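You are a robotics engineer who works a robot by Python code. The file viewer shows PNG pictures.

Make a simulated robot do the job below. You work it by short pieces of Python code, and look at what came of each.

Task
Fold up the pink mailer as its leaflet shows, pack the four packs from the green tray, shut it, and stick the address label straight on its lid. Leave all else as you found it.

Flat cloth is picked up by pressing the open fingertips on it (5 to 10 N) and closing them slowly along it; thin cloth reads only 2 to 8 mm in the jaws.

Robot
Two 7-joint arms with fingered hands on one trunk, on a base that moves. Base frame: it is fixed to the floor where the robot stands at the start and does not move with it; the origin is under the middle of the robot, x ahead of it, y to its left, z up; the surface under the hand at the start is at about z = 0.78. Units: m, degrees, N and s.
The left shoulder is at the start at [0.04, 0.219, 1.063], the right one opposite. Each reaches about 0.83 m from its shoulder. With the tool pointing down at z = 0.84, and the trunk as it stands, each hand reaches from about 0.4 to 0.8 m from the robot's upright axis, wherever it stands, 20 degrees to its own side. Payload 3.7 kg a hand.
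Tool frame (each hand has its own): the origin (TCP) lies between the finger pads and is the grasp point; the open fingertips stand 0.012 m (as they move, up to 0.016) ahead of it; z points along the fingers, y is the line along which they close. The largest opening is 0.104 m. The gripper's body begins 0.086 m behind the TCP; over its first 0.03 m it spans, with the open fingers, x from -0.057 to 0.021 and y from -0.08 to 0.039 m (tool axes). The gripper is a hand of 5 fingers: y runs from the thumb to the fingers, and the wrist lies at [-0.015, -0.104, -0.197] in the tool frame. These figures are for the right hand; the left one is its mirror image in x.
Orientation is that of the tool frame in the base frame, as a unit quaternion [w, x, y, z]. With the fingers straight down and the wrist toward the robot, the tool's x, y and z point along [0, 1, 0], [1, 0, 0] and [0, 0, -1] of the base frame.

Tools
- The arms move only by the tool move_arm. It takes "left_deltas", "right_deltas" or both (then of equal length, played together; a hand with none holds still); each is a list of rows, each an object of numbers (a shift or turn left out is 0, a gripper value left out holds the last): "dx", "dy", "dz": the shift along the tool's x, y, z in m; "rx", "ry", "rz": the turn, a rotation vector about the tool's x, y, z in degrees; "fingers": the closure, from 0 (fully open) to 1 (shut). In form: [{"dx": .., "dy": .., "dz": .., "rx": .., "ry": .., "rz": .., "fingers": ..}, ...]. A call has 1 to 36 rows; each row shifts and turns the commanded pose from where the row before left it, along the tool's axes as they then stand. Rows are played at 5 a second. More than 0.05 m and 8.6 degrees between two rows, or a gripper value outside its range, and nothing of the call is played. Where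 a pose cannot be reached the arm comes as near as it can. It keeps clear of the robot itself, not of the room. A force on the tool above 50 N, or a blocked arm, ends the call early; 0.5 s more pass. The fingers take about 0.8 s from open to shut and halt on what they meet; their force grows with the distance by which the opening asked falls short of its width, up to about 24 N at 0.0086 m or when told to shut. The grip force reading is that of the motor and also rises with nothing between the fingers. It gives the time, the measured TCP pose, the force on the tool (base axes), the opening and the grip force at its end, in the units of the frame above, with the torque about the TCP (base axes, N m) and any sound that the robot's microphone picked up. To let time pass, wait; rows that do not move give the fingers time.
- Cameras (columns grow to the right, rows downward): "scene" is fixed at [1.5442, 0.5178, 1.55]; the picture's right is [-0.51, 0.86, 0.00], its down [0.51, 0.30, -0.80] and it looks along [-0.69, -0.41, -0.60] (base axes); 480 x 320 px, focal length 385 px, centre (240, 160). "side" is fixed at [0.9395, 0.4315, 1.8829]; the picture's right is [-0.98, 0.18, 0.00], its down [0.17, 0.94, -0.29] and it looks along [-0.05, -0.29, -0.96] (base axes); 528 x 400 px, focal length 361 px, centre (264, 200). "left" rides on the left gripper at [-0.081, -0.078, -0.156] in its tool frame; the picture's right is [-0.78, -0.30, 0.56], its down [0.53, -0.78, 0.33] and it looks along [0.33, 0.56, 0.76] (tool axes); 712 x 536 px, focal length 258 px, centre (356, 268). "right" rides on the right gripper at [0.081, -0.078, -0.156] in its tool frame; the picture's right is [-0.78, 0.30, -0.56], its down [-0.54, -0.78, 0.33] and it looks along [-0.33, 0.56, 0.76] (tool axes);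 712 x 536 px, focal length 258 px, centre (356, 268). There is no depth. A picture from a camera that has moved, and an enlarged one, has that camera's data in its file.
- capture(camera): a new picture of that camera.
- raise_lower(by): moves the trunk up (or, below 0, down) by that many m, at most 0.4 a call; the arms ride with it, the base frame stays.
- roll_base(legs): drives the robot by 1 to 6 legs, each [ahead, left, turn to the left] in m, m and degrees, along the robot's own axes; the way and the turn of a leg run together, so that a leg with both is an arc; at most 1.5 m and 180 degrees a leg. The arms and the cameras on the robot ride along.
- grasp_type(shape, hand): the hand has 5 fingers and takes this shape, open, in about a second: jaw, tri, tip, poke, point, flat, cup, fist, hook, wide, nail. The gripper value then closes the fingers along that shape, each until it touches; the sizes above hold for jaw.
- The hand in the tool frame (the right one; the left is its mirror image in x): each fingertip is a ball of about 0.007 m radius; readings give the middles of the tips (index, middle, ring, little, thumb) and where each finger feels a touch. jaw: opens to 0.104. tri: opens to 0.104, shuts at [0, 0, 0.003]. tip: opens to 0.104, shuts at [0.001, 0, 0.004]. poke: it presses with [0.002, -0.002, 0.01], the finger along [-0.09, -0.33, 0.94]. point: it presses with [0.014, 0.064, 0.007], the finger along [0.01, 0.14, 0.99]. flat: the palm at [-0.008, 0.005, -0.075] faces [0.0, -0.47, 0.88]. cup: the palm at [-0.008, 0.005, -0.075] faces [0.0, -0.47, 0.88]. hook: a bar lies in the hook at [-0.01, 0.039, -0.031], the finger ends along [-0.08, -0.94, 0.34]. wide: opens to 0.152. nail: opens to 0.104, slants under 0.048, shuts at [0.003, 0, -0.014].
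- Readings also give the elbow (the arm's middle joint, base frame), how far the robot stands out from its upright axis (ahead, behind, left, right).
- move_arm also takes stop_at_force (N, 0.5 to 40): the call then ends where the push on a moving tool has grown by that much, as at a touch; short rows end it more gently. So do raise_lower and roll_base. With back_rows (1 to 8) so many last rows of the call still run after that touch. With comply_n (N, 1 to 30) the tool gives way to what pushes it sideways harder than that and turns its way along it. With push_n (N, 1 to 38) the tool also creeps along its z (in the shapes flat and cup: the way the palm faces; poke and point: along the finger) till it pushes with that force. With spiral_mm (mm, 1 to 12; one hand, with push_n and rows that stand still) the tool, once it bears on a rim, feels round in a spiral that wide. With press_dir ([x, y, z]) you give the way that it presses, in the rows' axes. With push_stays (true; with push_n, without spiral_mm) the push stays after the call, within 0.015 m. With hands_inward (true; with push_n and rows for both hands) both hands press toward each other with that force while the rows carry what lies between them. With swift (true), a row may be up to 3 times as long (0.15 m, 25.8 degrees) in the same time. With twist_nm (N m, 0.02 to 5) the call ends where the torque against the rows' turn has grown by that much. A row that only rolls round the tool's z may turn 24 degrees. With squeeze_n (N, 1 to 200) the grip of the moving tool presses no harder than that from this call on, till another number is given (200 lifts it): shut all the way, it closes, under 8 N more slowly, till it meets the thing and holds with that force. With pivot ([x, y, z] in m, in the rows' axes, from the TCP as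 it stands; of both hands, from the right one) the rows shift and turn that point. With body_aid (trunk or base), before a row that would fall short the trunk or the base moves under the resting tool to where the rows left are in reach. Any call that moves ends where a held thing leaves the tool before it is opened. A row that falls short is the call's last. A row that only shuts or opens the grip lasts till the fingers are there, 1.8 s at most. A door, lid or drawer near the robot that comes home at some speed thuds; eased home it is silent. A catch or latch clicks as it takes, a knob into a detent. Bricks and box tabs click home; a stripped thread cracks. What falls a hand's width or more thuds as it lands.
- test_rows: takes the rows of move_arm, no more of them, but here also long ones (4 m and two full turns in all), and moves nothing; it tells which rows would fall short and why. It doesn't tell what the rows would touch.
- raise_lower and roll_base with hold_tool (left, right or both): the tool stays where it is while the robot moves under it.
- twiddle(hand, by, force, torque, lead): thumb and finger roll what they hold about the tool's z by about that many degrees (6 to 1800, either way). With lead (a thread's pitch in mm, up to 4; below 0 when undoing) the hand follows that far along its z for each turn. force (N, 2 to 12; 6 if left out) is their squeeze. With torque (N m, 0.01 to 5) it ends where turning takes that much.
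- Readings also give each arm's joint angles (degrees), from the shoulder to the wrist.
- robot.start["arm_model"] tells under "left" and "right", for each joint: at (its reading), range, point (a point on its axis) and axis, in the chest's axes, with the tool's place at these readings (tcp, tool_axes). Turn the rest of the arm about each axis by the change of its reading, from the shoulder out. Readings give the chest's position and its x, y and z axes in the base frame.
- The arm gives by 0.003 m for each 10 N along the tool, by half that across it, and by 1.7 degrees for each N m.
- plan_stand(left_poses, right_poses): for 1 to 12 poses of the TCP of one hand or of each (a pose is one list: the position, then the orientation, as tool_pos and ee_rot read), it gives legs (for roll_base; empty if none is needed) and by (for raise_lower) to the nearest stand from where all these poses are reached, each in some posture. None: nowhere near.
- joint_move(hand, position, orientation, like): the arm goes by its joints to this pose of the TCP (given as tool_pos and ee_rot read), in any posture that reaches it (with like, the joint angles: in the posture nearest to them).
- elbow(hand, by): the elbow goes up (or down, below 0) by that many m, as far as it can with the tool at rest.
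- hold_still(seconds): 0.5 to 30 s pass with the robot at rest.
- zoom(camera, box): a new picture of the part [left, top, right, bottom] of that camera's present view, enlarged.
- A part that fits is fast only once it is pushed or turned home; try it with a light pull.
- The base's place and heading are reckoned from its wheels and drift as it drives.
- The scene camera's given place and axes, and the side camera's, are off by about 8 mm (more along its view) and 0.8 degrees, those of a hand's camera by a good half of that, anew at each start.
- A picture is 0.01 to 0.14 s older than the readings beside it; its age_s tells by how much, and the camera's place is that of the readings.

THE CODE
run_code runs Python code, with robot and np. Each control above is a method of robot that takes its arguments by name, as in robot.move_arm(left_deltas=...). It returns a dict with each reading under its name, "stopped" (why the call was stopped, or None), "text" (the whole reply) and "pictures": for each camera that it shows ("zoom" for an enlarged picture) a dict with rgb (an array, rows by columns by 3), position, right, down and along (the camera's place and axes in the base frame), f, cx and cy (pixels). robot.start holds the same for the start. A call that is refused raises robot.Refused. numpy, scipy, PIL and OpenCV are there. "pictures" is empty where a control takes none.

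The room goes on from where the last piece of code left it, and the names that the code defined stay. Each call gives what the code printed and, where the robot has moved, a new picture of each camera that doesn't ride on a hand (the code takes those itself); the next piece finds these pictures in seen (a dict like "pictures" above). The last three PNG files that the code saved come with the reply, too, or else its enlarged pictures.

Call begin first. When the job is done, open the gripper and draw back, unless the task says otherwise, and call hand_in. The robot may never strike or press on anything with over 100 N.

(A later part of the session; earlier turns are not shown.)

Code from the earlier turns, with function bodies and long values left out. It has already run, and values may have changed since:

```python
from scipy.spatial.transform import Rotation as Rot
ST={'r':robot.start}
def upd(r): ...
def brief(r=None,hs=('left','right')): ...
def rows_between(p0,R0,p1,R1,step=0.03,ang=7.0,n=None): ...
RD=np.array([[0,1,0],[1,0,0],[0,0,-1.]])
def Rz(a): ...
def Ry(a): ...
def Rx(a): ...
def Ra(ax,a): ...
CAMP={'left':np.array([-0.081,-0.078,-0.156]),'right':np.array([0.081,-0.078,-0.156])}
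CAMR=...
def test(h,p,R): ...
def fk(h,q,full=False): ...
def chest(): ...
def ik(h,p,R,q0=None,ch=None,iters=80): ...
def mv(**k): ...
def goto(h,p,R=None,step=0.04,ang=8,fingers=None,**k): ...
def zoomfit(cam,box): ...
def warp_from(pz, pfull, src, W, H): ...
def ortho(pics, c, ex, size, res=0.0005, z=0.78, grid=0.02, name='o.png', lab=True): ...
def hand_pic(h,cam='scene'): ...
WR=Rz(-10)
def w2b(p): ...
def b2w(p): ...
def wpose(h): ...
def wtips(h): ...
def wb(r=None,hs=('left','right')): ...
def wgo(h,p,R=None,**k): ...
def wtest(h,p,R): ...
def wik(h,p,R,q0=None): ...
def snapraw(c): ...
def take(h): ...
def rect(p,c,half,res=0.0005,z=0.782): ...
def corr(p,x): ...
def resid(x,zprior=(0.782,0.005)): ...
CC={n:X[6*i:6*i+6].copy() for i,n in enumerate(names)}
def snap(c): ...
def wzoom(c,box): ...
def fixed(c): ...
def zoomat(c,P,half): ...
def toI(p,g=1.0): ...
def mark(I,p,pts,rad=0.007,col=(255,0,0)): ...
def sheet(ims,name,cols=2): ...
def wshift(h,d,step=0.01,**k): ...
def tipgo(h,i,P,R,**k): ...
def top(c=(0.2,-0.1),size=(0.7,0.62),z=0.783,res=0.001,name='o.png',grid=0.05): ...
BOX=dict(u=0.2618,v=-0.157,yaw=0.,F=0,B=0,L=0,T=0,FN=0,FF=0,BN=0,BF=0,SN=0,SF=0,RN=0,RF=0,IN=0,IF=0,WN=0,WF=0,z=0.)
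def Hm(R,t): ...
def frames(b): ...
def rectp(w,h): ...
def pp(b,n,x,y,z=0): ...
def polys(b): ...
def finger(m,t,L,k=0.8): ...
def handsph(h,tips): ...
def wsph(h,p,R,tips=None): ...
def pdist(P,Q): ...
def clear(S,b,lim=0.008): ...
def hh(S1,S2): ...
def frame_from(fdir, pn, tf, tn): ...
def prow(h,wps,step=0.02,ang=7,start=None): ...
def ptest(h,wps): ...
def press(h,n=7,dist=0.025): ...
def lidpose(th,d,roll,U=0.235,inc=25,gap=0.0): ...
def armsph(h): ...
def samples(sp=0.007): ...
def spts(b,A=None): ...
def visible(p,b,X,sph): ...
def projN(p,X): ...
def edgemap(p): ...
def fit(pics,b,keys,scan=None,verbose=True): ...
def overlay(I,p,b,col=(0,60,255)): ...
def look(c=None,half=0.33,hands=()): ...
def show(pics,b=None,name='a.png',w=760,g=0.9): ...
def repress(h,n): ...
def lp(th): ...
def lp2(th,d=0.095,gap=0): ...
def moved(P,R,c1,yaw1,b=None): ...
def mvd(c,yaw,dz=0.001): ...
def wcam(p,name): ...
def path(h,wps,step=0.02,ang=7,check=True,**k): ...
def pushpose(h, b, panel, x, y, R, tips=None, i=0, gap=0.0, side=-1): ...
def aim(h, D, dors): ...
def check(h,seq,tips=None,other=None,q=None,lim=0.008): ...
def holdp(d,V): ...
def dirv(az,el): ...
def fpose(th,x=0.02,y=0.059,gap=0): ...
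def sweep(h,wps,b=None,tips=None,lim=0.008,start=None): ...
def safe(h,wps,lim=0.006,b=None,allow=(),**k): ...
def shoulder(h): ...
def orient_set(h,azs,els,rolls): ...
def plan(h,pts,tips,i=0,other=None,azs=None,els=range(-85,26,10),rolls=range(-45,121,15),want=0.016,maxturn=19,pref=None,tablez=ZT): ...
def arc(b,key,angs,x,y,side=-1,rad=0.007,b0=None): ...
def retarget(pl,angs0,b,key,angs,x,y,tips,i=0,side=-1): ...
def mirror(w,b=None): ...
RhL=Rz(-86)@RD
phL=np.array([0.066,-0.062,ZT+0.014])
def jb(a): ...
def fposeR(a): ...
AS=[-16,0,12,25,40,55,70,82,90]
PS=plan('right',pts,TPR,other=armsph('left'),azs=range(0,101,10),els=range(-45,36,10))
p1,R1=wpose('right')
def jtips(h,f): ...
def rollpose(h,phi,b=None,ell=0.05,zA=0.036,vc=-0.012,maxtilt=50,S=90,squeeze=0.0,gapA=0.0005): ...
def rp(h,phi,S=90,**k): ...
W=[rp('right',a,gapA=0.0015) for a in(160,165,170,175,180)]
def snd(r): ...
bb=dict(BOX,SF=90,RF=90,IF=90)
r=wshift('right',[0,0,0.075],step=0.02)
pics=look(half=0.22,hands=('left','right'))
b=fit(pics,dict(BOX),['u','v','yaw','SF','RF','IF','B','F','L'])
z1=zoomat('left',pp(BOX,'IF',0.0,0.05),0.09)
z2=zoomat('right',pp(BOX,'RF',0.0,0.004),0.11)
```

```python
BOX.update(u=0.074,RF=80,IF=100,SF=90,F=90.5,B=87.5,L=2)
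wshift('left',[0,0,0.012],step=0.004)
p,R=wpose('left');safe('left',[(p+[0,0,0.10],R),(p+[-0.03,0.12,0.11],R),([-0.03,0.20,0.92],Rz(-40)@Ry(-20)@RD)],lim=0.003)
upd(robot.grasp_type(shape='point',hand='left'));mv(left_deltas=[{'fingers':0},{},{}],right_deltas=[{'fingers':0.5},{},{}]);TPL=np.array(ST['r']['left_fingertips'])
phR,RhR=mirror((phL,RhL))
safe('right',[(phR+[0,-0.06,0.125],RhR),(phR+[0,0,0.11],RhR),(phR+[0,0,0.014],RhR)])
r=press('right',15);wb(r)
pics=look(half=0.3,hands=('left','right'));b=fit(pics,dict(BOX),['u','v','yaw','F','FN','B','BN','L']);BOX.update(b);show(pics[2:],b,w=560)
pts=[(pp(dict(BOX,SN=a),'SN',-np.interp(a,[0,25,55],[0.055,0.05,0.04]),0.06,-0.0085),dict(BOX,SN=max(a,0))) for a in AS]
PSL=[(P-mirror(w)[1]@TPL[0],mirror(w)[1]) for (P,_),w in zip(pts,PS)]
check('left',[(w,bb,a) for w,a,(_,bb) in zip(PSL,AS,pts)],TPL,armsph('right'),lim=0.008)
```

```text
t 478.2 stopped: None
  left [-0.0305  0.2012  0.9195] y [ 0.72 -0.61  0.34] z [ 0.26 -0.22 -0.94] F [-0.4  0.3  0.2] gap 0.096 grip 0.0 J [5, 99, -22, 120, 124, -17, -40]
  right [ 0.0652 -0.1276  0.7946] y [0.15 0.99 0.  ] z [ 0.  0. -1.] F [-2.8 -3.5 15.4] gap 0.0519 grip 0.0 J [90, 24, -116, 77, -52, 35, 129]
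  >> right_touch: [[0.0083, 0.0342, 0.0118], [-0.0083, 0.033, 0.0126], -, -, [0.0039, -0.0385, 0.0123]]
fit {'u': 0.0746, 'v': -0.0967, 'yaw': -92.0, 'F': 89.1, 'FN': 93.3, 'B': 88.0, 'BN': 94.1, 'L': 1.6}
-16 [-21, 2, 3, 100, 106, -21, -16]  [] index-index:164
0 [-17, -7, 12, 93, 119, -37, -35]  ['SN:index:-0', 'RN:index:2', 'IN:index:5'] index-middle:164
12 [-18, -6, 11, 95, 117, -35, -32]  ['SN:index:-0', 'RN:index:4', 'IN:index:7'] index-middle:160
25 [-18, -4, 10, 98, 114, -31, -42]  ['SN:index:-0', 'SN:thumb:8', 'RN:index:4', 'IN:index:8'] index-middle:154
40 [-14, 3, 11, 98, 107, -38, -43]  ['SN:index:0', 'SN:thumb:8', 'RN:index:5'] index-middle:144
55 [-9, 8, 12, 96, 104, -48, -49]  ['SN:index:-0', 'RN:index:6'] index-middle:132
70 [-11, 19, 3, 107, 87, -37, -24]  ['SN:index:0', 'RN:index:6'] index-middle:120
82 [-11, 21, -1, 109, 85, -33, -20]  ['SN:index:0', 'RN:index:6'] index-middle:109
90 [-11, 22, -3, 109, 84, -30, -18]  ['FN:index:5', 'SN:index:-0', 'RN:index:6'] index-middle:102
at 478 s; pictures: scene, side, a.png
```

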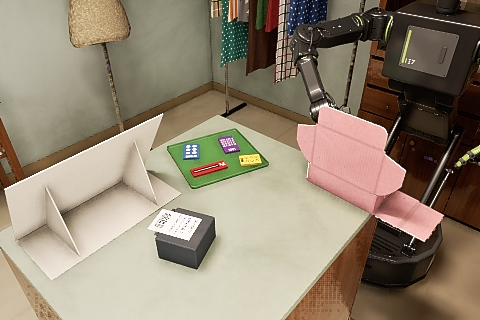

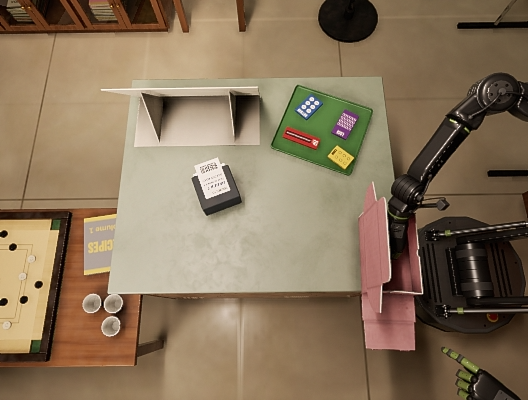

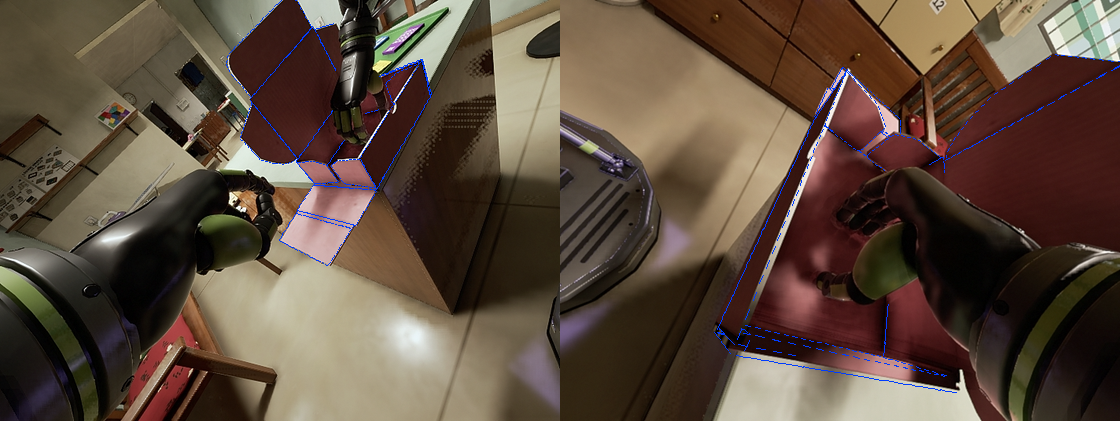

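```python
PSL=[(pp(dict(BOX,SN=a),'SN',-np.interp(a,[0,25,55],[0.064,0.06,0.04]),0.06,-0.0085)-w[1]@TPL[0],w[1]) for a,w in zip(AS,PSL)]
p,R=PSL[0]
safe('left',[(p+[-0.04,0.06,0.10],R),(p+[-0.04,0.01,0.0],R),(p,R)],lim=0.005)
r=path('left',PSL[1:],step=0.005,ang=4,stop_at_force=10);wb(r)
pics=look(half=0.3,hands=('right',));b=fit(pics,dict(BOX,SN=90),['u','v','yaw','SN','B','F']);BOX.update(b);show(pics[:2],b,w=560)
path('left',PSL[-2:3:-1],step=0.012);BOX['SN']=55
p1,R1=wpose('left');pm,Rm=mirror((np.array([0.02,-0.40,0.90]),Rx(30)@Rz(70)@RD))
safe('left',[(p1+[-0.02,0.06,0.0],R1),(pm,Rm)],allow=('SN:index','RN:index','SN:thumb'),lim=0.005)
upd(robot.grasp_type(shape='jaw',hand='left'));mv(left_deltas=[{'fingers':0.2},{},{}]);wb()
```

```text
Traceback (most recent call last):
  File "code70", line 4, in <module>
    safe('left',[(p+[-0.04,0.06,0.10],R),(p+[-0.04,0.01,0.0],R),(p,R)],lim=0.005)
    ~~~~^^^^^^^^^^^^^^^^^^^^^^^^^^^^^^^^^^^^^^^^^^^^^^^^^^^^^^^^^^^^^^^^^^^^^^^^^
  File "code43", line 18, in safe
    k.setdefault('step',0.035);k.setdefault('ang',8);return path(h,wps,**k)
                                                            ~~~~^^^^^^^^^^^
  File "code41", line 6, in path
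    if 'short' in t: raise RuntimeError('NOT RUN '+t)
                     ^^^^^^^^^^^^^^^^^^^^^^^^^^^^^^^^
RuntimeError: NOT RUN left hand would fall short: row 5, 6, 7, 8, 9, 10, 11, 12, 13, 14, 15, 16, 17 (row 5: joint 3, 5 at its end (1 is at the shoulder); short by 0.005 m and 3.0 degrees; another posture of the arm reaches the last pose; with body_aid the robot looks for a place from which the rows are in reach)
at 478 s; pictures: scene, side
```

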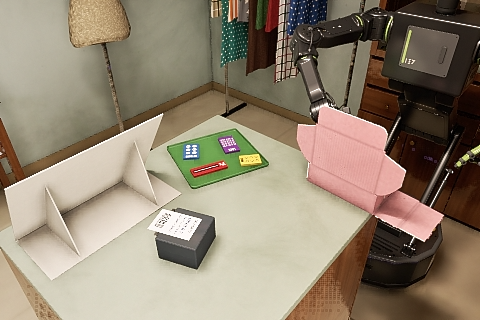

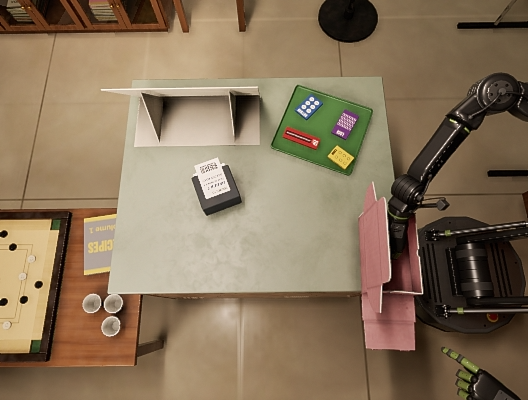

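```python
p1,R1=wpose('left')
from scipy.spatial.transform import Slerp
def mixR(R0,R1,s): return Slerp([0,1],Rot.from_matrix([R0,R1]))(s).as_matrix()
cands={'a':[(np.array([-0.08,0.14,0.86]),R1),(p+[-0.05,0.03,0.0],R),(p,R)],
'b':[(np.array([-0.08,0.17,0.80]),R1),(p+[-0.05,0.05,-0.01],mixR(R1,R,0.5)),(p+[-0.04,0.01,0.0],R),(p,R)],
'c':[(np.array([-0.05,0.2,0.90]),Rz(-10)@Ry(-30)@RD),(p+[-0.05,0.06,0.06],R),(p+[-0.04,0.01,0.0],R),(p,R)]}
for k,w in cands.items(): print(k,sweep('left',w,lim=0.006),ptest('left',w+PSL[1:])[:200])
```

```text
a ({}, 'index-index:167') left hand would fall short: row 8, 9, 10, 11, 12, 13, 14, 15, 16, 17, 19 (row 8: joint 1 at its end (1 is at the shoulder); short by 0.01 m and 8.0 degrees; another posture of the arm reaches the last
b ({}, 'index-index:167') every row is in reach
c ({}, 'index-index:167') every row is in reach
at 478 s; pictures: scene, side
```

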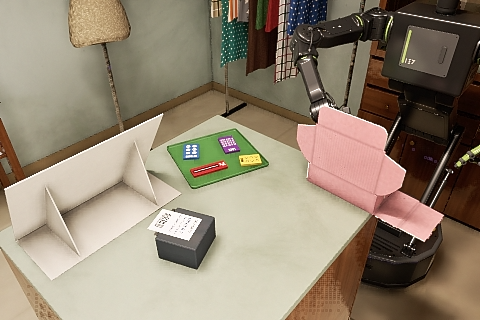

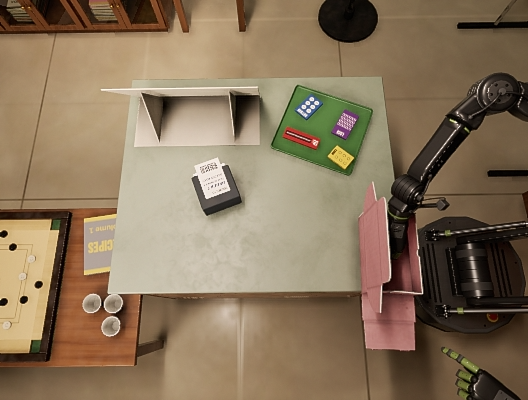

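```python
safe('left',cands['b'],lim=0.005,step=0.025);wb(hs=['left'])
assert np.linalg.norm(wpose('left')[0]-PSL[0][0])<0.005
r=path('left',PSL[1:],step=0.005,ang=4,stop_at_force=10);wb(r)
pics=look(half=0.3,hands=('right',));b=fit(pics,dict(BOX,SN=90),['u','v','yaw','SN','B','F']);BOX.update(b);show(pics[:2],b,w=560)
path('left',PSL[-2:3:-1],step=0.012);BOX['SN']=55
p1,R1=wpose('left');pm,Rm=mirror((np.array([0.02,-0.40,0.90]),Rx(30)@Rz(70)@RD))
safe('left',[(p1+[-0.02,0.06,0.0],R1),(pm,Rm)],allow=('SN:index','RN:index','SN:thumb'),lim=0.005)
upd(robot.grasp_type(shape='jaw',hand='left'));mv(left_deltas=[{'fingers':0.2},{},{}]);wb()
```

```text
t 483.9 stopped: None
  left [-0.0357  0.0426  0.7459] y [ 0.82  0.57 -0.06] z [ 0.57 -0.82 -0.07] F [ 0.3 -0.9  0.1] gap 0.0 grip 0.0 J [-4, 44, -50, 102, 87, 34, 38]
  >> right_touch: [-, [-0.008, 0.0323, 0.0116], -, -, [0.0032, -0.0379, 0.0127]]
t 490.2 stopped: None
  left [-0.0099  0.0361  0.8037] y [0.88 0.05 0.47] z [ 0.33 -0.78 -0.53] F [-0.1  1.6 -0.5] gap 0.0961 grip 0.1 J [2, 52, -37, 110, 71, 5, 17]
  right [ 0.0655 -0.1284  0.7949] y [0.15 0.99 0.  ] z [ 0.  0. -1.] F [-0.  -0.4 15.6] gap 0.0513 grip 0.1 J [90, 24, -116, 77, -52, 35, 129]
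  >> left_touch: [[-0.0197, 0.0678, 0.0053], -, -, -, -]
  >> right_touch: [[0.0095, 0.0357, 0.0117], [-0.0079, 0.0315, 0.0117], -, -, [0.0048, -0.0364, 0.0123]]
fit {'u': 0.0738, 'v': -0.0965, 'yaw': -92.3, 'SN': 87.3, 'B': 87.6, 'F': 91.6}
t 499.1 stopped: None
  left [0.0477 0.209  0.9042] y [ 0.27 -0.84  0.46] z [-0.04 -0.49 -0.87] F [-0.9 -0.3  0.5] gap 0.0831 grip 0.1 J [70, 60, -77, 63, -30, 77, 97]
  right [ 0.0662 -0.128   0.7944] y [0.15 0.99 0.  ] z [ 0.  0. -1.] F [-1.1 -0.3 15.7] gap 0.052 grip 0.0 J [90, 24, -117, 77, -52, 35, 129]
  >> right_touch: [[0.0097, 0.0352, 0.0124], [-0.0088, 0.0321, 0.0122], -, -, [0.0042, -0.0375, 0.0119]]
at 499 s; pictures: scene, side, a.png
```

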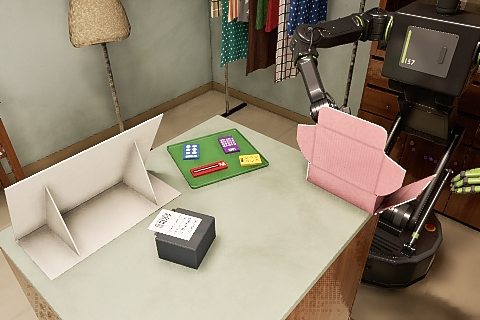

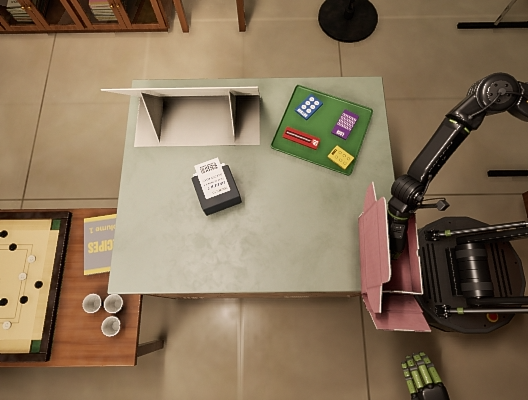

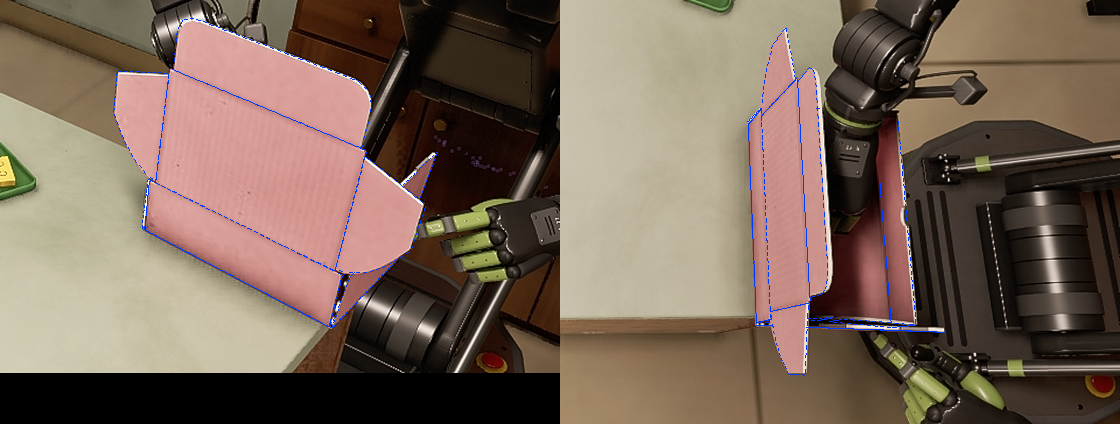

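```python
p,R,f=rp('left',0,S=52)
safe('left',[(p+[0,0.05,0.03],R,f),(p+[0,0.018,0.0],R,f)],lim=0.004,b=dict(BOX,SN=52))
W=[rp('left',0,S=s) for s in(58,66,74,82,90)]+[rp('left',a) for a in(10,20,30,40,50,60,70,80,88)]
r=path('left',W,step=0.006,ang=4,stop_at_force=15);wb(r)
pics=look(half=0.22,hands=('left','right'));b=fit(pics,dict(BOX,SN=90,RN=44,IN=44),['u','v','yaw','SN','RN','IN','F']);BOX.update(b)
show([pics[1],zoomat('right',pp(BOX,'IN',0,0.04),0.11)],None,w=700,g=0.7)
```

```text
Traceback (most recent call last):
  File "code73", line 3, in <module>
    safe('left',[(p+[0,0.05,0.03],R,f),(p+[0,0.018,0.0],R,f)],lim=0.004,b=dict(BOX,SN=52))
    ~~~~^^^^^^^^^^^^^^^^^^^^^^^^^^^^^^^^^^^^^^^^^^^^^^^^^^^^^^^^^^^^^^^^^^^^^^^^^^^^^^^^^^
  File "code43", line 18, in safe
    k.setdefault('step',0.035);k.setdefault('ang',8);return path(h,wps,**k)
                                                            ~~~~^^^^^^^^^^^
  File "code41", line 6, in path
    if 'short' in t: raise RuntimeError('NOT RUN '+t)
                     ^^^^^^^^^^^^^^^^^^^^^^^^^^^^^^^^
RuntimeError: NOT RUN left hand would fall short: row 4 (row 4: the arm is stretched; short by 0.004 m and 2.0 degrees; the last pose is in reach with the trunk moved by -0.05 m; with body_aid the robot looks for a place from which the rows are in reach)
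at 499 s; pictures: scene, side
```

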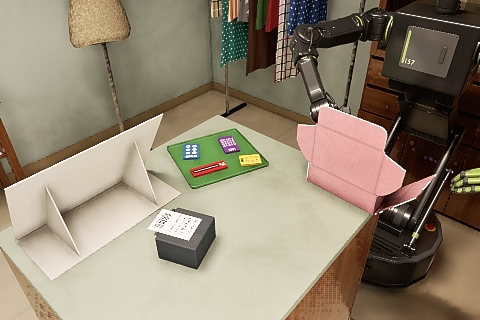

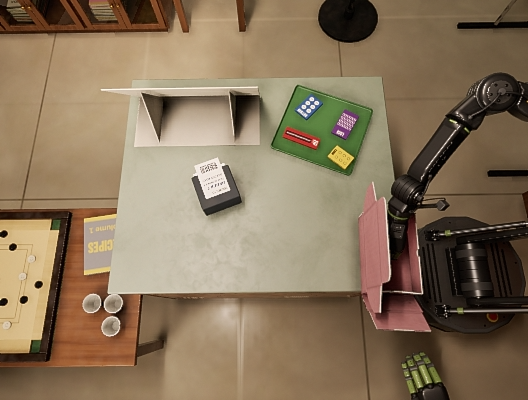

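```python
def yawed(w,a,h='left'):
    p,R,f=w;t=jtips(h,f)[1];P=p+R@t;R2=Rz(a)@R;return (P-R2@t,R2,f)
p,R,f=yawed(rp('left',0,S=52),12)
W=[yawed(rp('left',0,S=s),a) for s,a in((58,12),(66,10),(74,8),(82,6),(90,4))]+[yawed(rp('left',10),2)]+[rp('left',a) for a in(20,30,40,50,60,70,80,88)]
print(ptest('left',[(p+[0,0.04,0.03],R,f),(p+[0,0.018,0.0],R,f)]+W))
safe('left',[(p+[0,0.04,0.03],R,f),(p+[0,0.018,0.0],R,f)],lim=0.004,b=dict(BOX,SN=52))
r=path('left',W,step=0.006,ang=4,stop_at_force=15);wb(r)
pics=look(half=0.22,hands=('left','right'));b=fit(pics,dict(BOX,SN=90,RN=44,IN=44),['u','v','yaw','SN','RN','IN','F']);BOX.update(b)
show([pics[1],zoomat('right',pp(BOX,'IN',0,0.04),0.11)],None,w=700,g=0.7)
```

```text
every row is in reach
t 509.4 stopped: None
  left [0.0668 0.0002 0.8468] y [-0.02 -0.78  0.62] z [-0.03 -0.62 -0.78] F [ 0.6 -0.1  1.3] gap 0.0675 grip 0.0 J [64, 38, -79, 62, -26, 66, 81]
  right [ 0.0661 -0.1278  0.7947] y [0.15 0.99 0.  ] z [ 0.  0. -1.] F [-1.8  0.3 15.6] gap 0.0522 grip 0.2 J [90, 24, -116, 77, -52, 35, 129]
  >> left_touch: [-, [0.0129, 0.0412, 0.0121], -, -, -]
  >> right_touch: [[0.0107, 0.035, 0.0122], [-0.0084, 0.0316, 0.0116], -, -, [0.0041, -0.0385, 0.0121]]
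fit {'u': 0.0739, 'v': -0.0971, 'yaw': -92.2, 'SN': 90.1, 'RN': 69.9, 'IN': 15.5, 'F': 92.1}
at 509 s; pictures: scene, side, a.png
```

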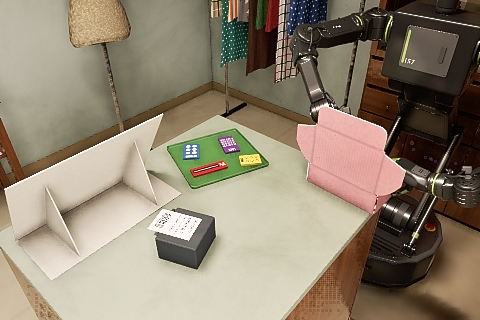

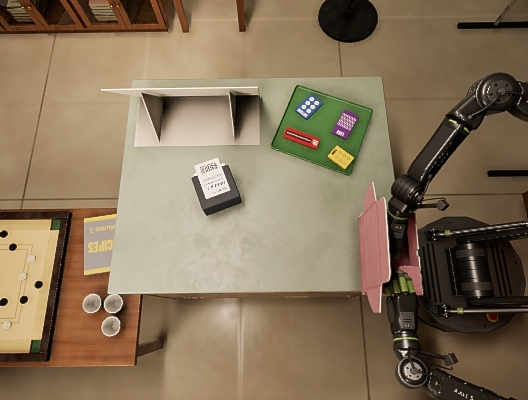

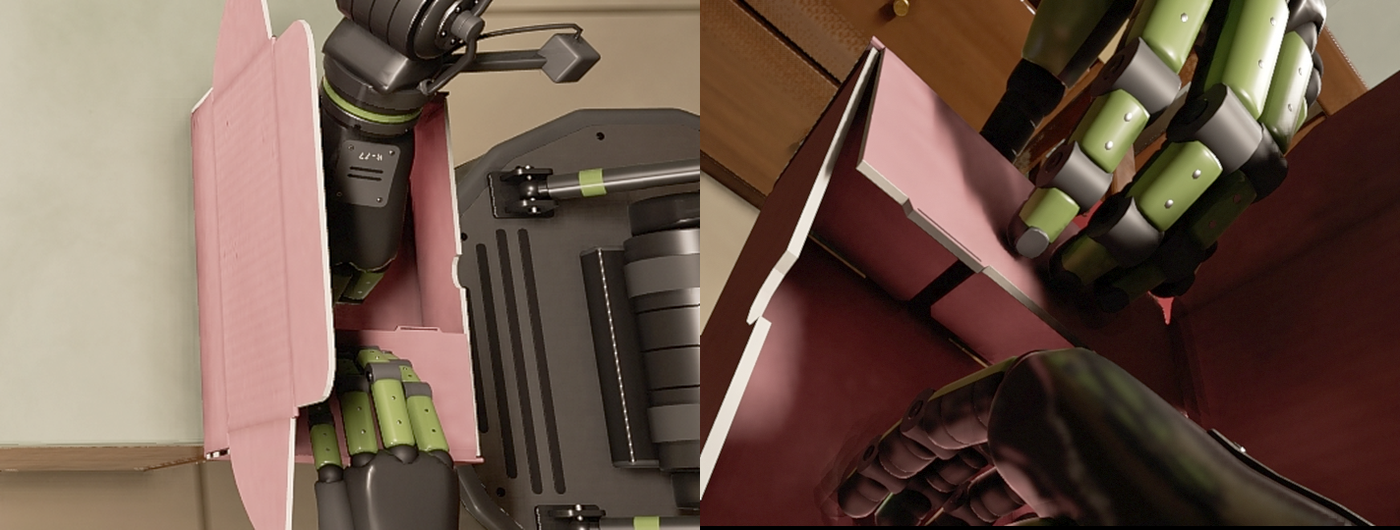

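```python
W=[rp('left',a) for a in(94,100,106,112,118,125,132,139,146,155)]
r=path('left',W,step=0.005,ang=4,stop_at_force=9);wb(r)
show([zoomat('side',[0.07,-0.05,0.83],0.16),zoomat('right',pp(dict(BOX,RN=80,IN=75),'IN',0,0.04),0.11)],None,w=700,g=0.6)
```

```text
t 512.9 stopped: None
  left [0.0665 0.0076 0.8173] y [-0.04 -1.   -0.01] z [ 0.    0.01 -1.  ] F [0.3 3.2 4.5] gap 0.0303 grip 5.1 J [85, 34, -103, 75, -56, 54, 113]
  right [ 0.0666 -0.128   0.7944] y [0.15 0.99 0.  ] z [ 0.  0. -1.] F [ 0.1  0.6 14. ] gap 0.0523 grip 0.0 J [90, 24, -117, 77, -52, 35, 129]
  >> left_touch: [[-0.0062, 0.0163, 0.0066], [0.01, 0.0164, 0.0064], -, -, [0.0003, -0.0125, 0.0024]]
  >> right_touch: [[0.0101, 0.0346, 0.0115], [-0.0074, 0.0313, 0.0125], -, -, [0.0042, -0.0379, 0.0121]]
at 513 s; pictures: scene, side, a.png
```

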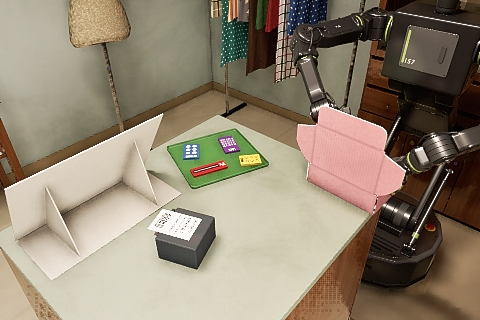

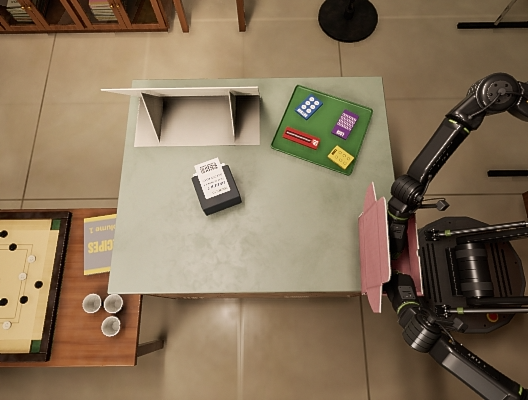

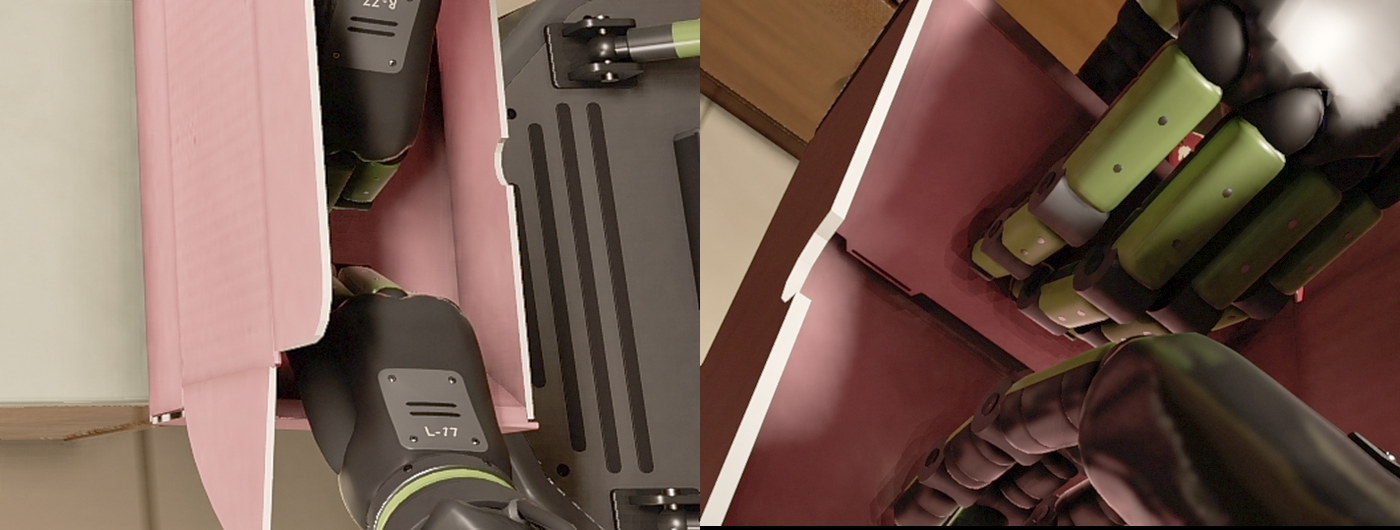

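```python
def FW(h): return WR.T@np.array(ST['r'][h+'_ft_force'])
def step(h,d,f=None,n=2,**k):
    R=wpose(h)[1];e=R.T@np.array(d,float);row=dict(dx=float(e[0]),dy=float(e[1]),dz=float(e[2]))
    if f is not None: row['fingers']=f
    return mv(**{h+'_deltas':[row]+[{}]*n},**k)
for f in(0.77,0.82,0.87,0.92,0.97,None,None,None):
    F=FW('left');d=[0,np.clip(F[1]*0.0004+(0.0015 if f else 0),-0.003,0.004),np.clip((F[2]+0.5)*0.0005,-0.002,0.003)]
    r=step('left',d,f);print(f,FW('left').round(1),r['left_finger_gap'],r['left_grip_force'],snd(r))
    if r['left_finger_gap']<0.0105: break
wb(r)
```

```text
0.77 [0.1 2.2 0.9] 0.0236 5.3 []
0.82 [1.  1.9 0.1] 0.0232 13.4 []
0.87 [1.8 0.  0.4] 0.0177 14.2 []
0.92 [ 0.9 -1.4  1. ] 0.0172 24.6 []
0.97 [-0.2 -2.7 -0.6] 0.0168 23.8 []
None [ 0.5 -2.3 -0.5] 0.0166 24.0 []
None [-0.4  1.3  0.4] 0.0159 23.6 []
None [0.6 1.6 0.3] 0.0144 24.2 []
t 520.9 stopped: None
  left [0.0659 0.0161 0.819 ] y [-0.04 -1.   -0.  ] z [ 0.  0. -1.] F [0.6 1.6 0.3] gap 0.0144 grip 24.2 J [85, 35, -102, 75, -55, 55, 112]
  right [ 0.0666 -0.1282  0.7946] y [0.15 0.99 0.01] z [ 0.    0.01 -1.  ] F [-0.8  0.5 16.6] gap 0.0518 grip 0.0 J [90, 24, -116, 77, -52, 34, 129]
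  >> left_touch: [[-0.0059, 0.01, 0.0035], [0.0109, 0.0094, 0.0033], [0.0268, 0.009, 0.0002], -, [-0.0001, -0.0073, 0.0014]]
  >> right_touch: [[0.0105, 0.0351, 0.0126], [-0.0068, 0.0322, 0.0119], -, -, [0.0039, -0.0379, 0.0129]]
at 521 s; pictures: scene, side
```

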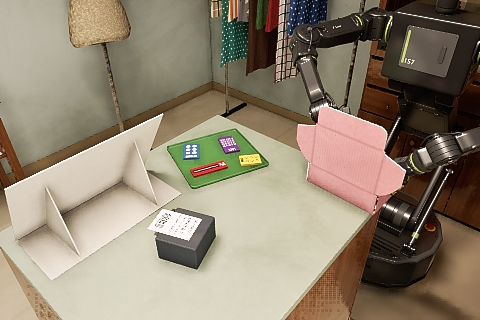

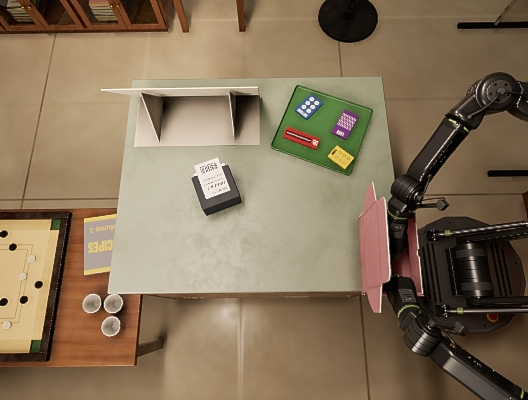

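```python
for k in range(4):
    F=FW('left');d=[0,np.clip((F[1]+3)*0.0004,-0.003,0.002),np.clip((F[2]+0.5)*0.0005,-0.002,0.003)]
    r=step('left',d);print(FW('left').round(1),r['left_finger_gap'],r['left_grip_force'],snd(r))
    if r['left_finger_gap']<0.0108: break
wb(r)
bb=dict(BOX,SN=90,RN=90,IN=90)
z1=zoomat('right',pp(bb,'IN',-0.04,0.068),0.05);z2=zoomat('left',pp(bb,'RN',-0.072,0.004),0.04)
show([z1,z2],None,w=700,g=0.55)
```

```text
[-0.3 -1.4 -0.1] 0.0115 23.4 []
[-0.8 -0.6  0.2] 0.009 19.6 []
t 523.6 stopped: None
  left [0.0661 0.0165 0.8205] y [-0.04 -1.   -0.01] z [-0.    0.01 -1.  ] F [-0.8 -0.6  0.2] gap 0.009 grip 19.6 J [85, 35, -102, 75, -55, 55, 112]
  right [ 0.0659 -0.1279  0.7951] y [0.15 0.99 0.01] z [ 0.    0.01 -1.  ] F [-0.4  0.  14.5] gap 0.052 grip 0.0 J [90, 24, -116, 77, -52, 34, 129]
  >> left_touch: [[-0.0078, 0.0066, 0.004], [0.01, 0.0078, 0.0029], [0.027, 0.0062, -0.0002], [0.0431, 0.0066, -0.0118], [0.0004, -0.0041, 0.0023]]
  >> right_touch: [[0.0097, 0.0352, 0.0123], [-0.008, 0.0326, 0.0122], -, -, [0.0044, -0.0383, 0.0104]]
at 524 s; pictures: scene, side, a.png
```

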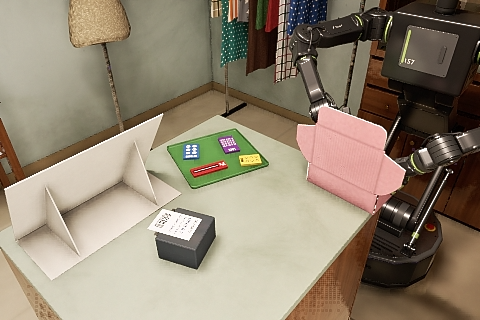

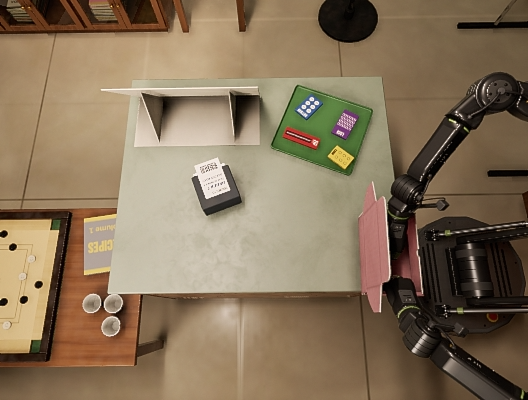

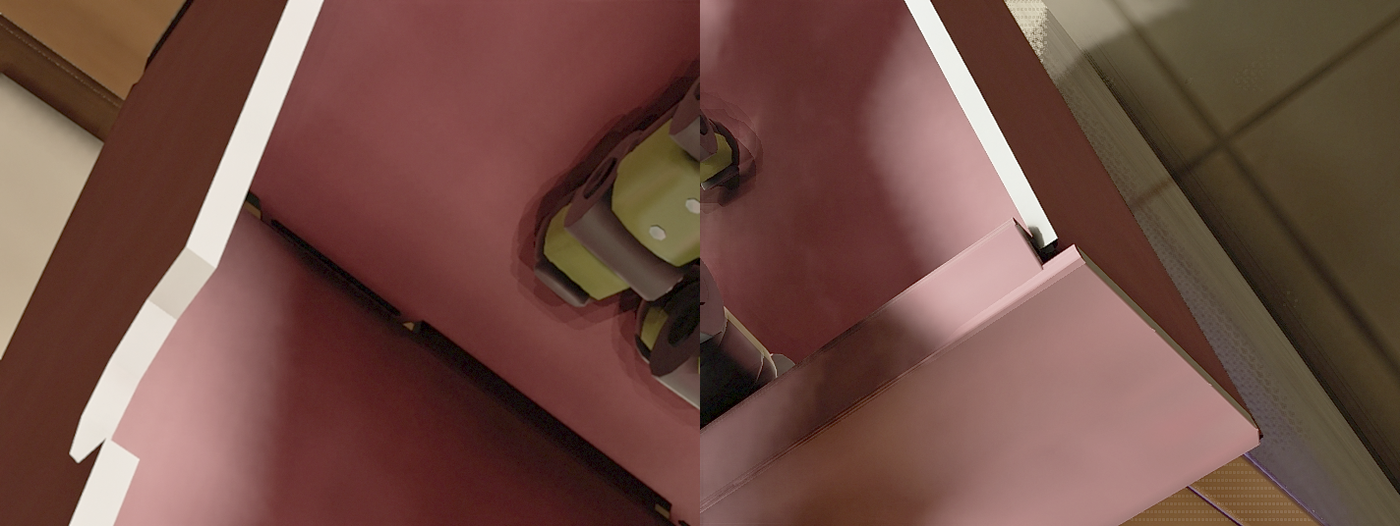

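```python
r=step('left',[0,0.0008,0],None,squeeze_n=12);print(FW('left').round(1),r['left_finger_gap'],r['left_grip_force'],snd(r))
for k in range(4):
    r=step('left',[0,0,-0.0012],n=1);F=FW('left');print(F.round(1),r['left_finger_gap'],r['left_grip_force'],snd(r))
    if F[2]>6: break
for f in(0.9,0.86,0.8):
    r=mv(left_deltas=[{'fingers':f},{},{}]);print(f,FW('left').round(1),r['left_finger_gap'],r['left_grip_force'],snd(r),r.get('left_touch'))
z1=zoomat('right',pp(bb,'IN',-0.04,0.068),0.05);z2=zoomat('left',pp(bb,'RN',-0.072,0.004),0.04)
show([z1,z2],None,w=700,g=0.55)
```

```text
[-1.1 -2.2 -0.3] 0.0068 11.4 []
[-0.8 -2.9 -0.1] 0.0061 8.9 []
[-1.7 -1.5  0.3] 0.0061 8.3 []
[-0.9 -4.2 -0.6] 0.006 7.7 []
[-1.6 -2.2 -0.2] 0.006 7.7 []
0.9 [-0.1  0.3  0.1] 0.0105 0.0 [] [[-0.0063, 0.0071, 0.0036], None, None, None, None]
0.86 [ 0.9 -1.2  0.4] 0.0142 0.0 [] None
0.8 [ 0.4 -0.4 -0.1] 0.0207 0.0 [] None
at 531 s; pictures: scene, side, a.png
```

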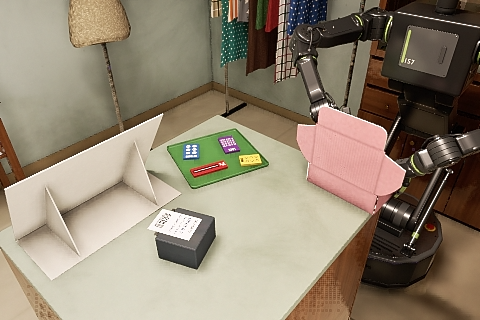

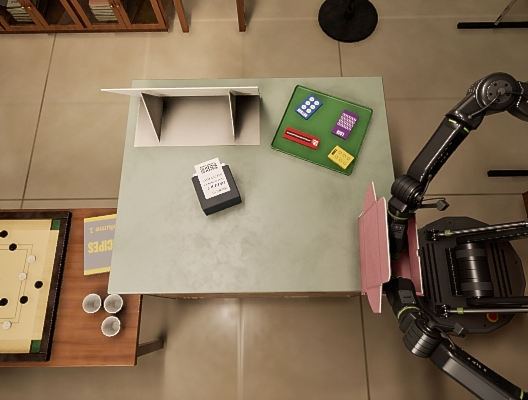

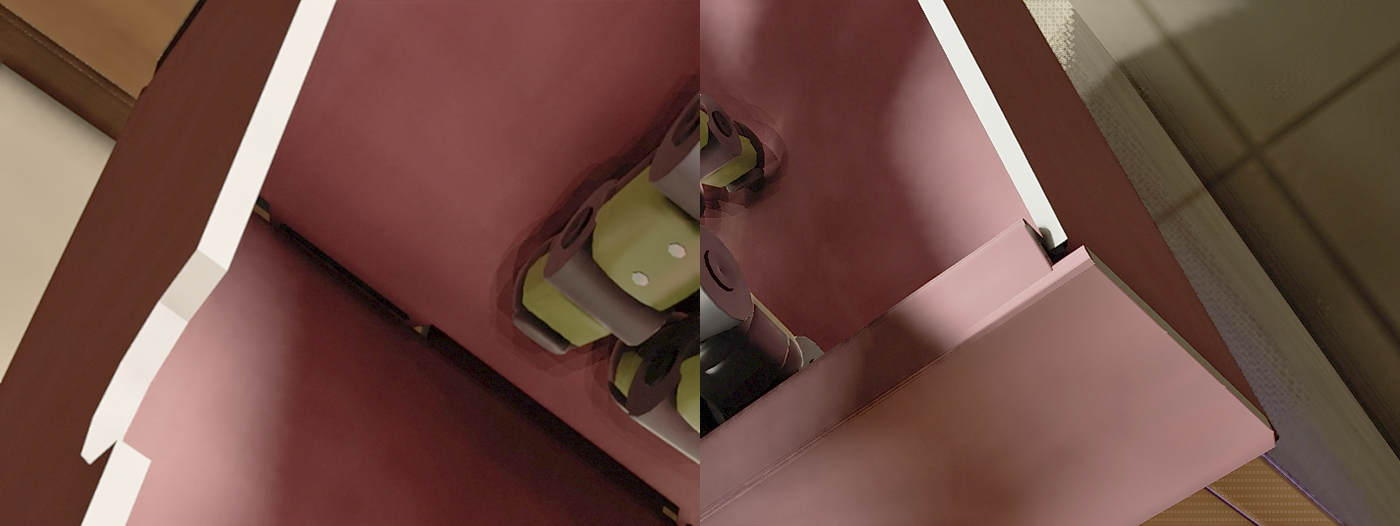

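```python
r=mv(left_deltas=[{'fingers':0.65},{},{}],squeeze_n=200);print(snd(r))
r=wshift('left',[0,0,0.075],step=0.02);print(snd(r))
upd(robot.grasp_type(shape='poke',hand='left'));mv(left_deltas=[{},{}])
BOX.update(SN=90,RN=65,IN=115,FN=90,BN=90)
pics=look(half=0.22,hands=('left','right'));b=fit(pics,dict(BOX),['u','v','yaw','SN','RN','IN','F','B']);
P=pp(dict(BOX,RN=90,IN=90),'RN',0.0,0.0055);print(P)
Rl=wpose('left')[1];tipgo('left',0,P+[0,0,0.025],Rl)
z0=zoomat('right',pp(bb,'IN',0,0.05),0.1)
r=wshift('left',[0,0,-0.025],step=0.002,stop_at_force=2.5);print(wtips('left')[0],snd(r));wb(r,['left'])
show([z0,zoomat('left',P,0.07)],None,w=700,g=0.55)
```

```text
[]
[]
fit {'u': 0.0754, 'v': -0.0965, 'yaw': -92.3, 'SN': 90.2, 'RN': 74.7, 'IN': 104.3, 'F': 89.7, 'B': 87.8}
[0.0782 0.0143 0.853 ]
[0.0762 0.0156 0.8617] []
t 539.8 stopped: stopped in row 10 (left hand): the force on the tool changed by as much as was asked; the commanded pose now lies on the row's line, as far along as the tool got
  left [0.0784 0.0154 0.8649] y [-0.04 -1.   -0.  ] z [ 0.  0. -1.] F [ 0.2 -0.3  0.7] gap 0.0002 grip 0.1 J [90, 34, -102, 73, -53, 60, 113]
  >> left_touch: [[-0.0001, 0.002, 0.0102], -, -, -, -]
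  >> right_touch: [[0.0101, 0.0353, 0.0118], [-0.007, 0.0286, 0.0126], -, -, [0.004, -0.0369, 0.0111]]
at 540 s; pictures: scene, side, a.png
```

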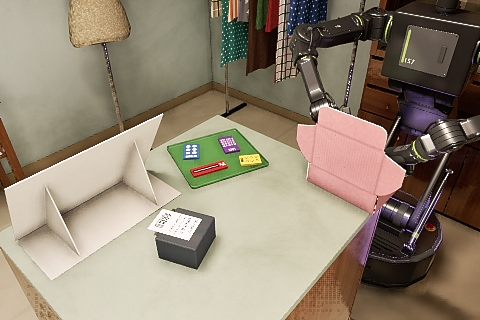

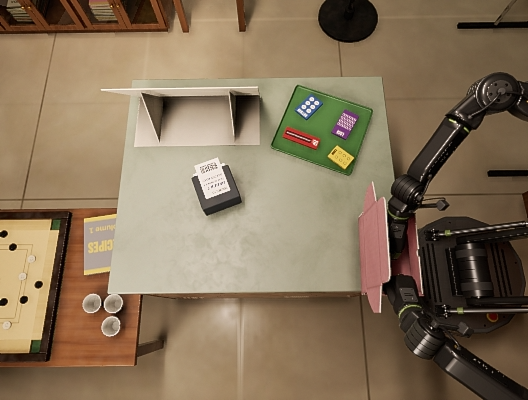

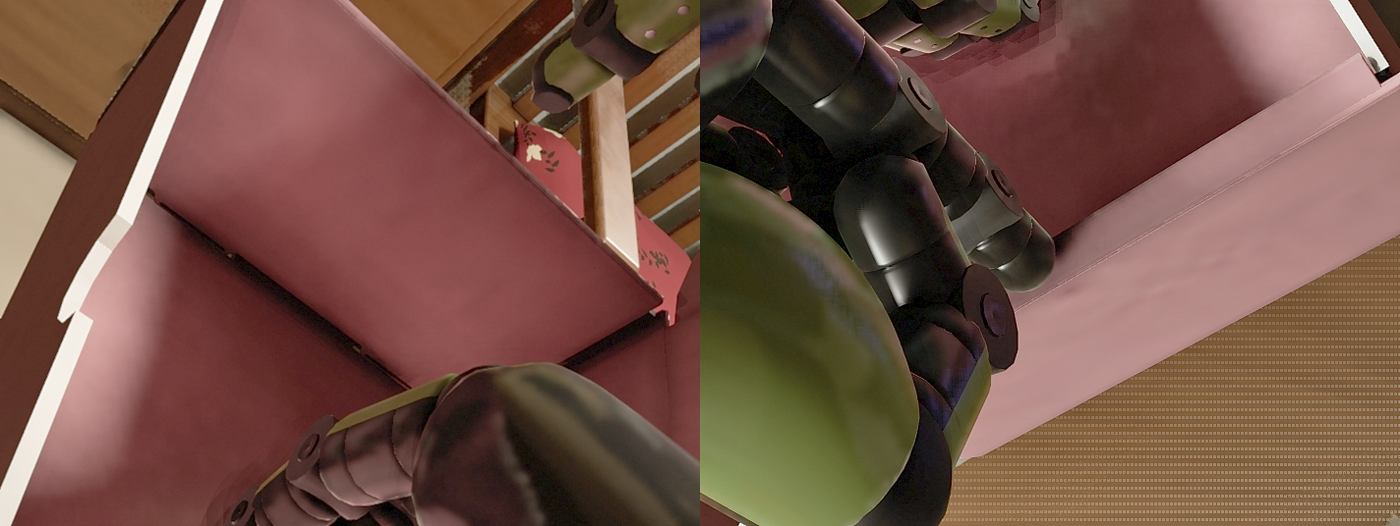

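```python
step('left',[0,-0.0015,0.001])
for k in range(7):
    r=step('left',[0,0,-0.001],n=1);F=FW('left');print(F.round(1),wtips('left')[0],snd(r))
    if F[2]>9: break
z0=zoomat('right',pp(bb,'IN',-0.02,0.065),0.07)
r=step('left',[0,0,0.004]);print(snd(r));r=wshift('left',[0,0,0.03]);print(snd(r))
z1=zoomat('right',pp(bb,'IN',-0.02,0.065),0.07)
show([z0,z1],None,w=700,g=0.45)
```

```text
[ 0.2 -0.2  0.6] [0.0784 0.0147 0.8618] []
[0.4 0.3 1.8] [0.0783 0.0144 0.8616] []
[-1.3 -0.2  3.7] [0.08   0.0153 0.863 ] []
[-1.8 -0.4  4.6] [0.08   0.0155 0.8627] []
[-0.2  0.7  6.4] [0.0801 0.0153 0.863 ] []
[-1.8  1.6  7.6] [0.0787 0.0154 0.8636] []
[-2.8  2.6 10.8] [0.0789 0.0139 0.8632] []
[]
[]
at 548 s; pictures: scene, side, a.png
```

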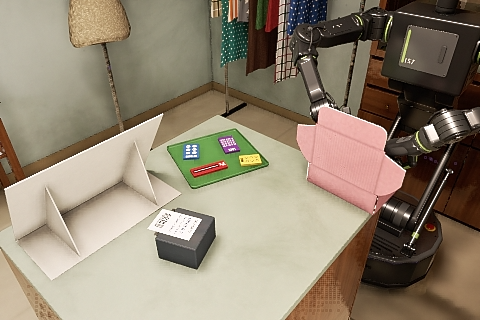

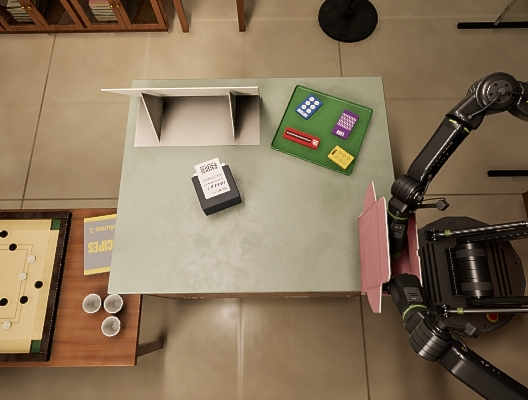

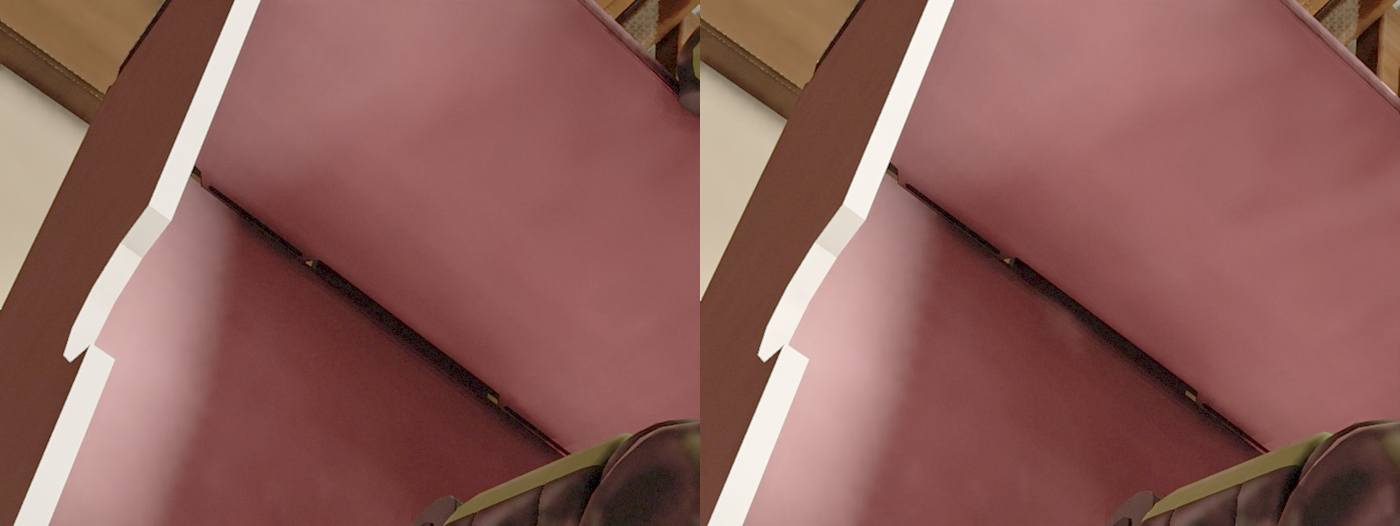

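```python
SOUND=[]
_zoom=robot.zoom;_cap=robot.capture
def upd(r):
    if 'left_tool_pos' in r: ST['r']=r
    s=snd(r)
    if s: SOUND.append((r.get('t'),s));print('SOUND',r.get('t'),s)
    return r
def wzoom(c,box):
    r=robot.zoom(camera=c,box=[float(b) for b in box]);s=snd(r)
    if s: print('SOUND(zoom)',s)
    return corr(wcam(r['pictures']['zoom'],c),CC[c])
def snapraw(c):
    r=robot.capture(camera=c);s=snd(r)
    if s: print('SOUND(cap)',s)
    return wcam(r['pictures'][c],c)
BOX.update(RN=85,IN=95,RF=85,IF=95,SN=90,SF=90,F=90)
p,R=wpose('left');safe('left',[(p+[-0.03,0.12,0.02],R)])
wshift('right',[0,0,0.012],step=0.004);p,R=wpose('right');safe('right',[(p+[0,0,0.085],R)],lim=0.003)
Rv=Rx(-12)@Rz(95)@RD;pv=np.array([0.10,-0.085,0.885])
def campose(h,p,R): CR=R@CAMR[h];return dict(position=np.array(p)+R@CAMP[h],right=CR[:,0],down=CR[:,1],along=CR[:,2],f=258,cx=356,cy=268)
Rv=Rz(75)@RD;pv=np.array([0.075,-0.10,0.885])
safe('right',[(pv,Rv)]);print(campose('right',pv,Rv)['position'])
bb=dict(BOX,RN=90,IN=90,RF=90,IF=90)
zl=[zoomat('right',pp(bb,'IN',x,0.07),0.042) for x in(-0.04,0.04)]
safe('right',[(pv+[-0.03,-0.22,0.04],Rv)])
pm,Rm=mirror((pv,Rv));safe('left',[(pm+[0,0.05,0.01],Rm),(pm,Rm)])
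zr=[zoomat('left',pp(bb,'IF',x,0.07),0.042) for x in(0.04,-0.04)]
show(zl+zr,None,w=700,g=0.45)
```

```text
[-0.0234 -0.1544  1.041 ]
at 557 s; pictures: scene, side, a.png
```

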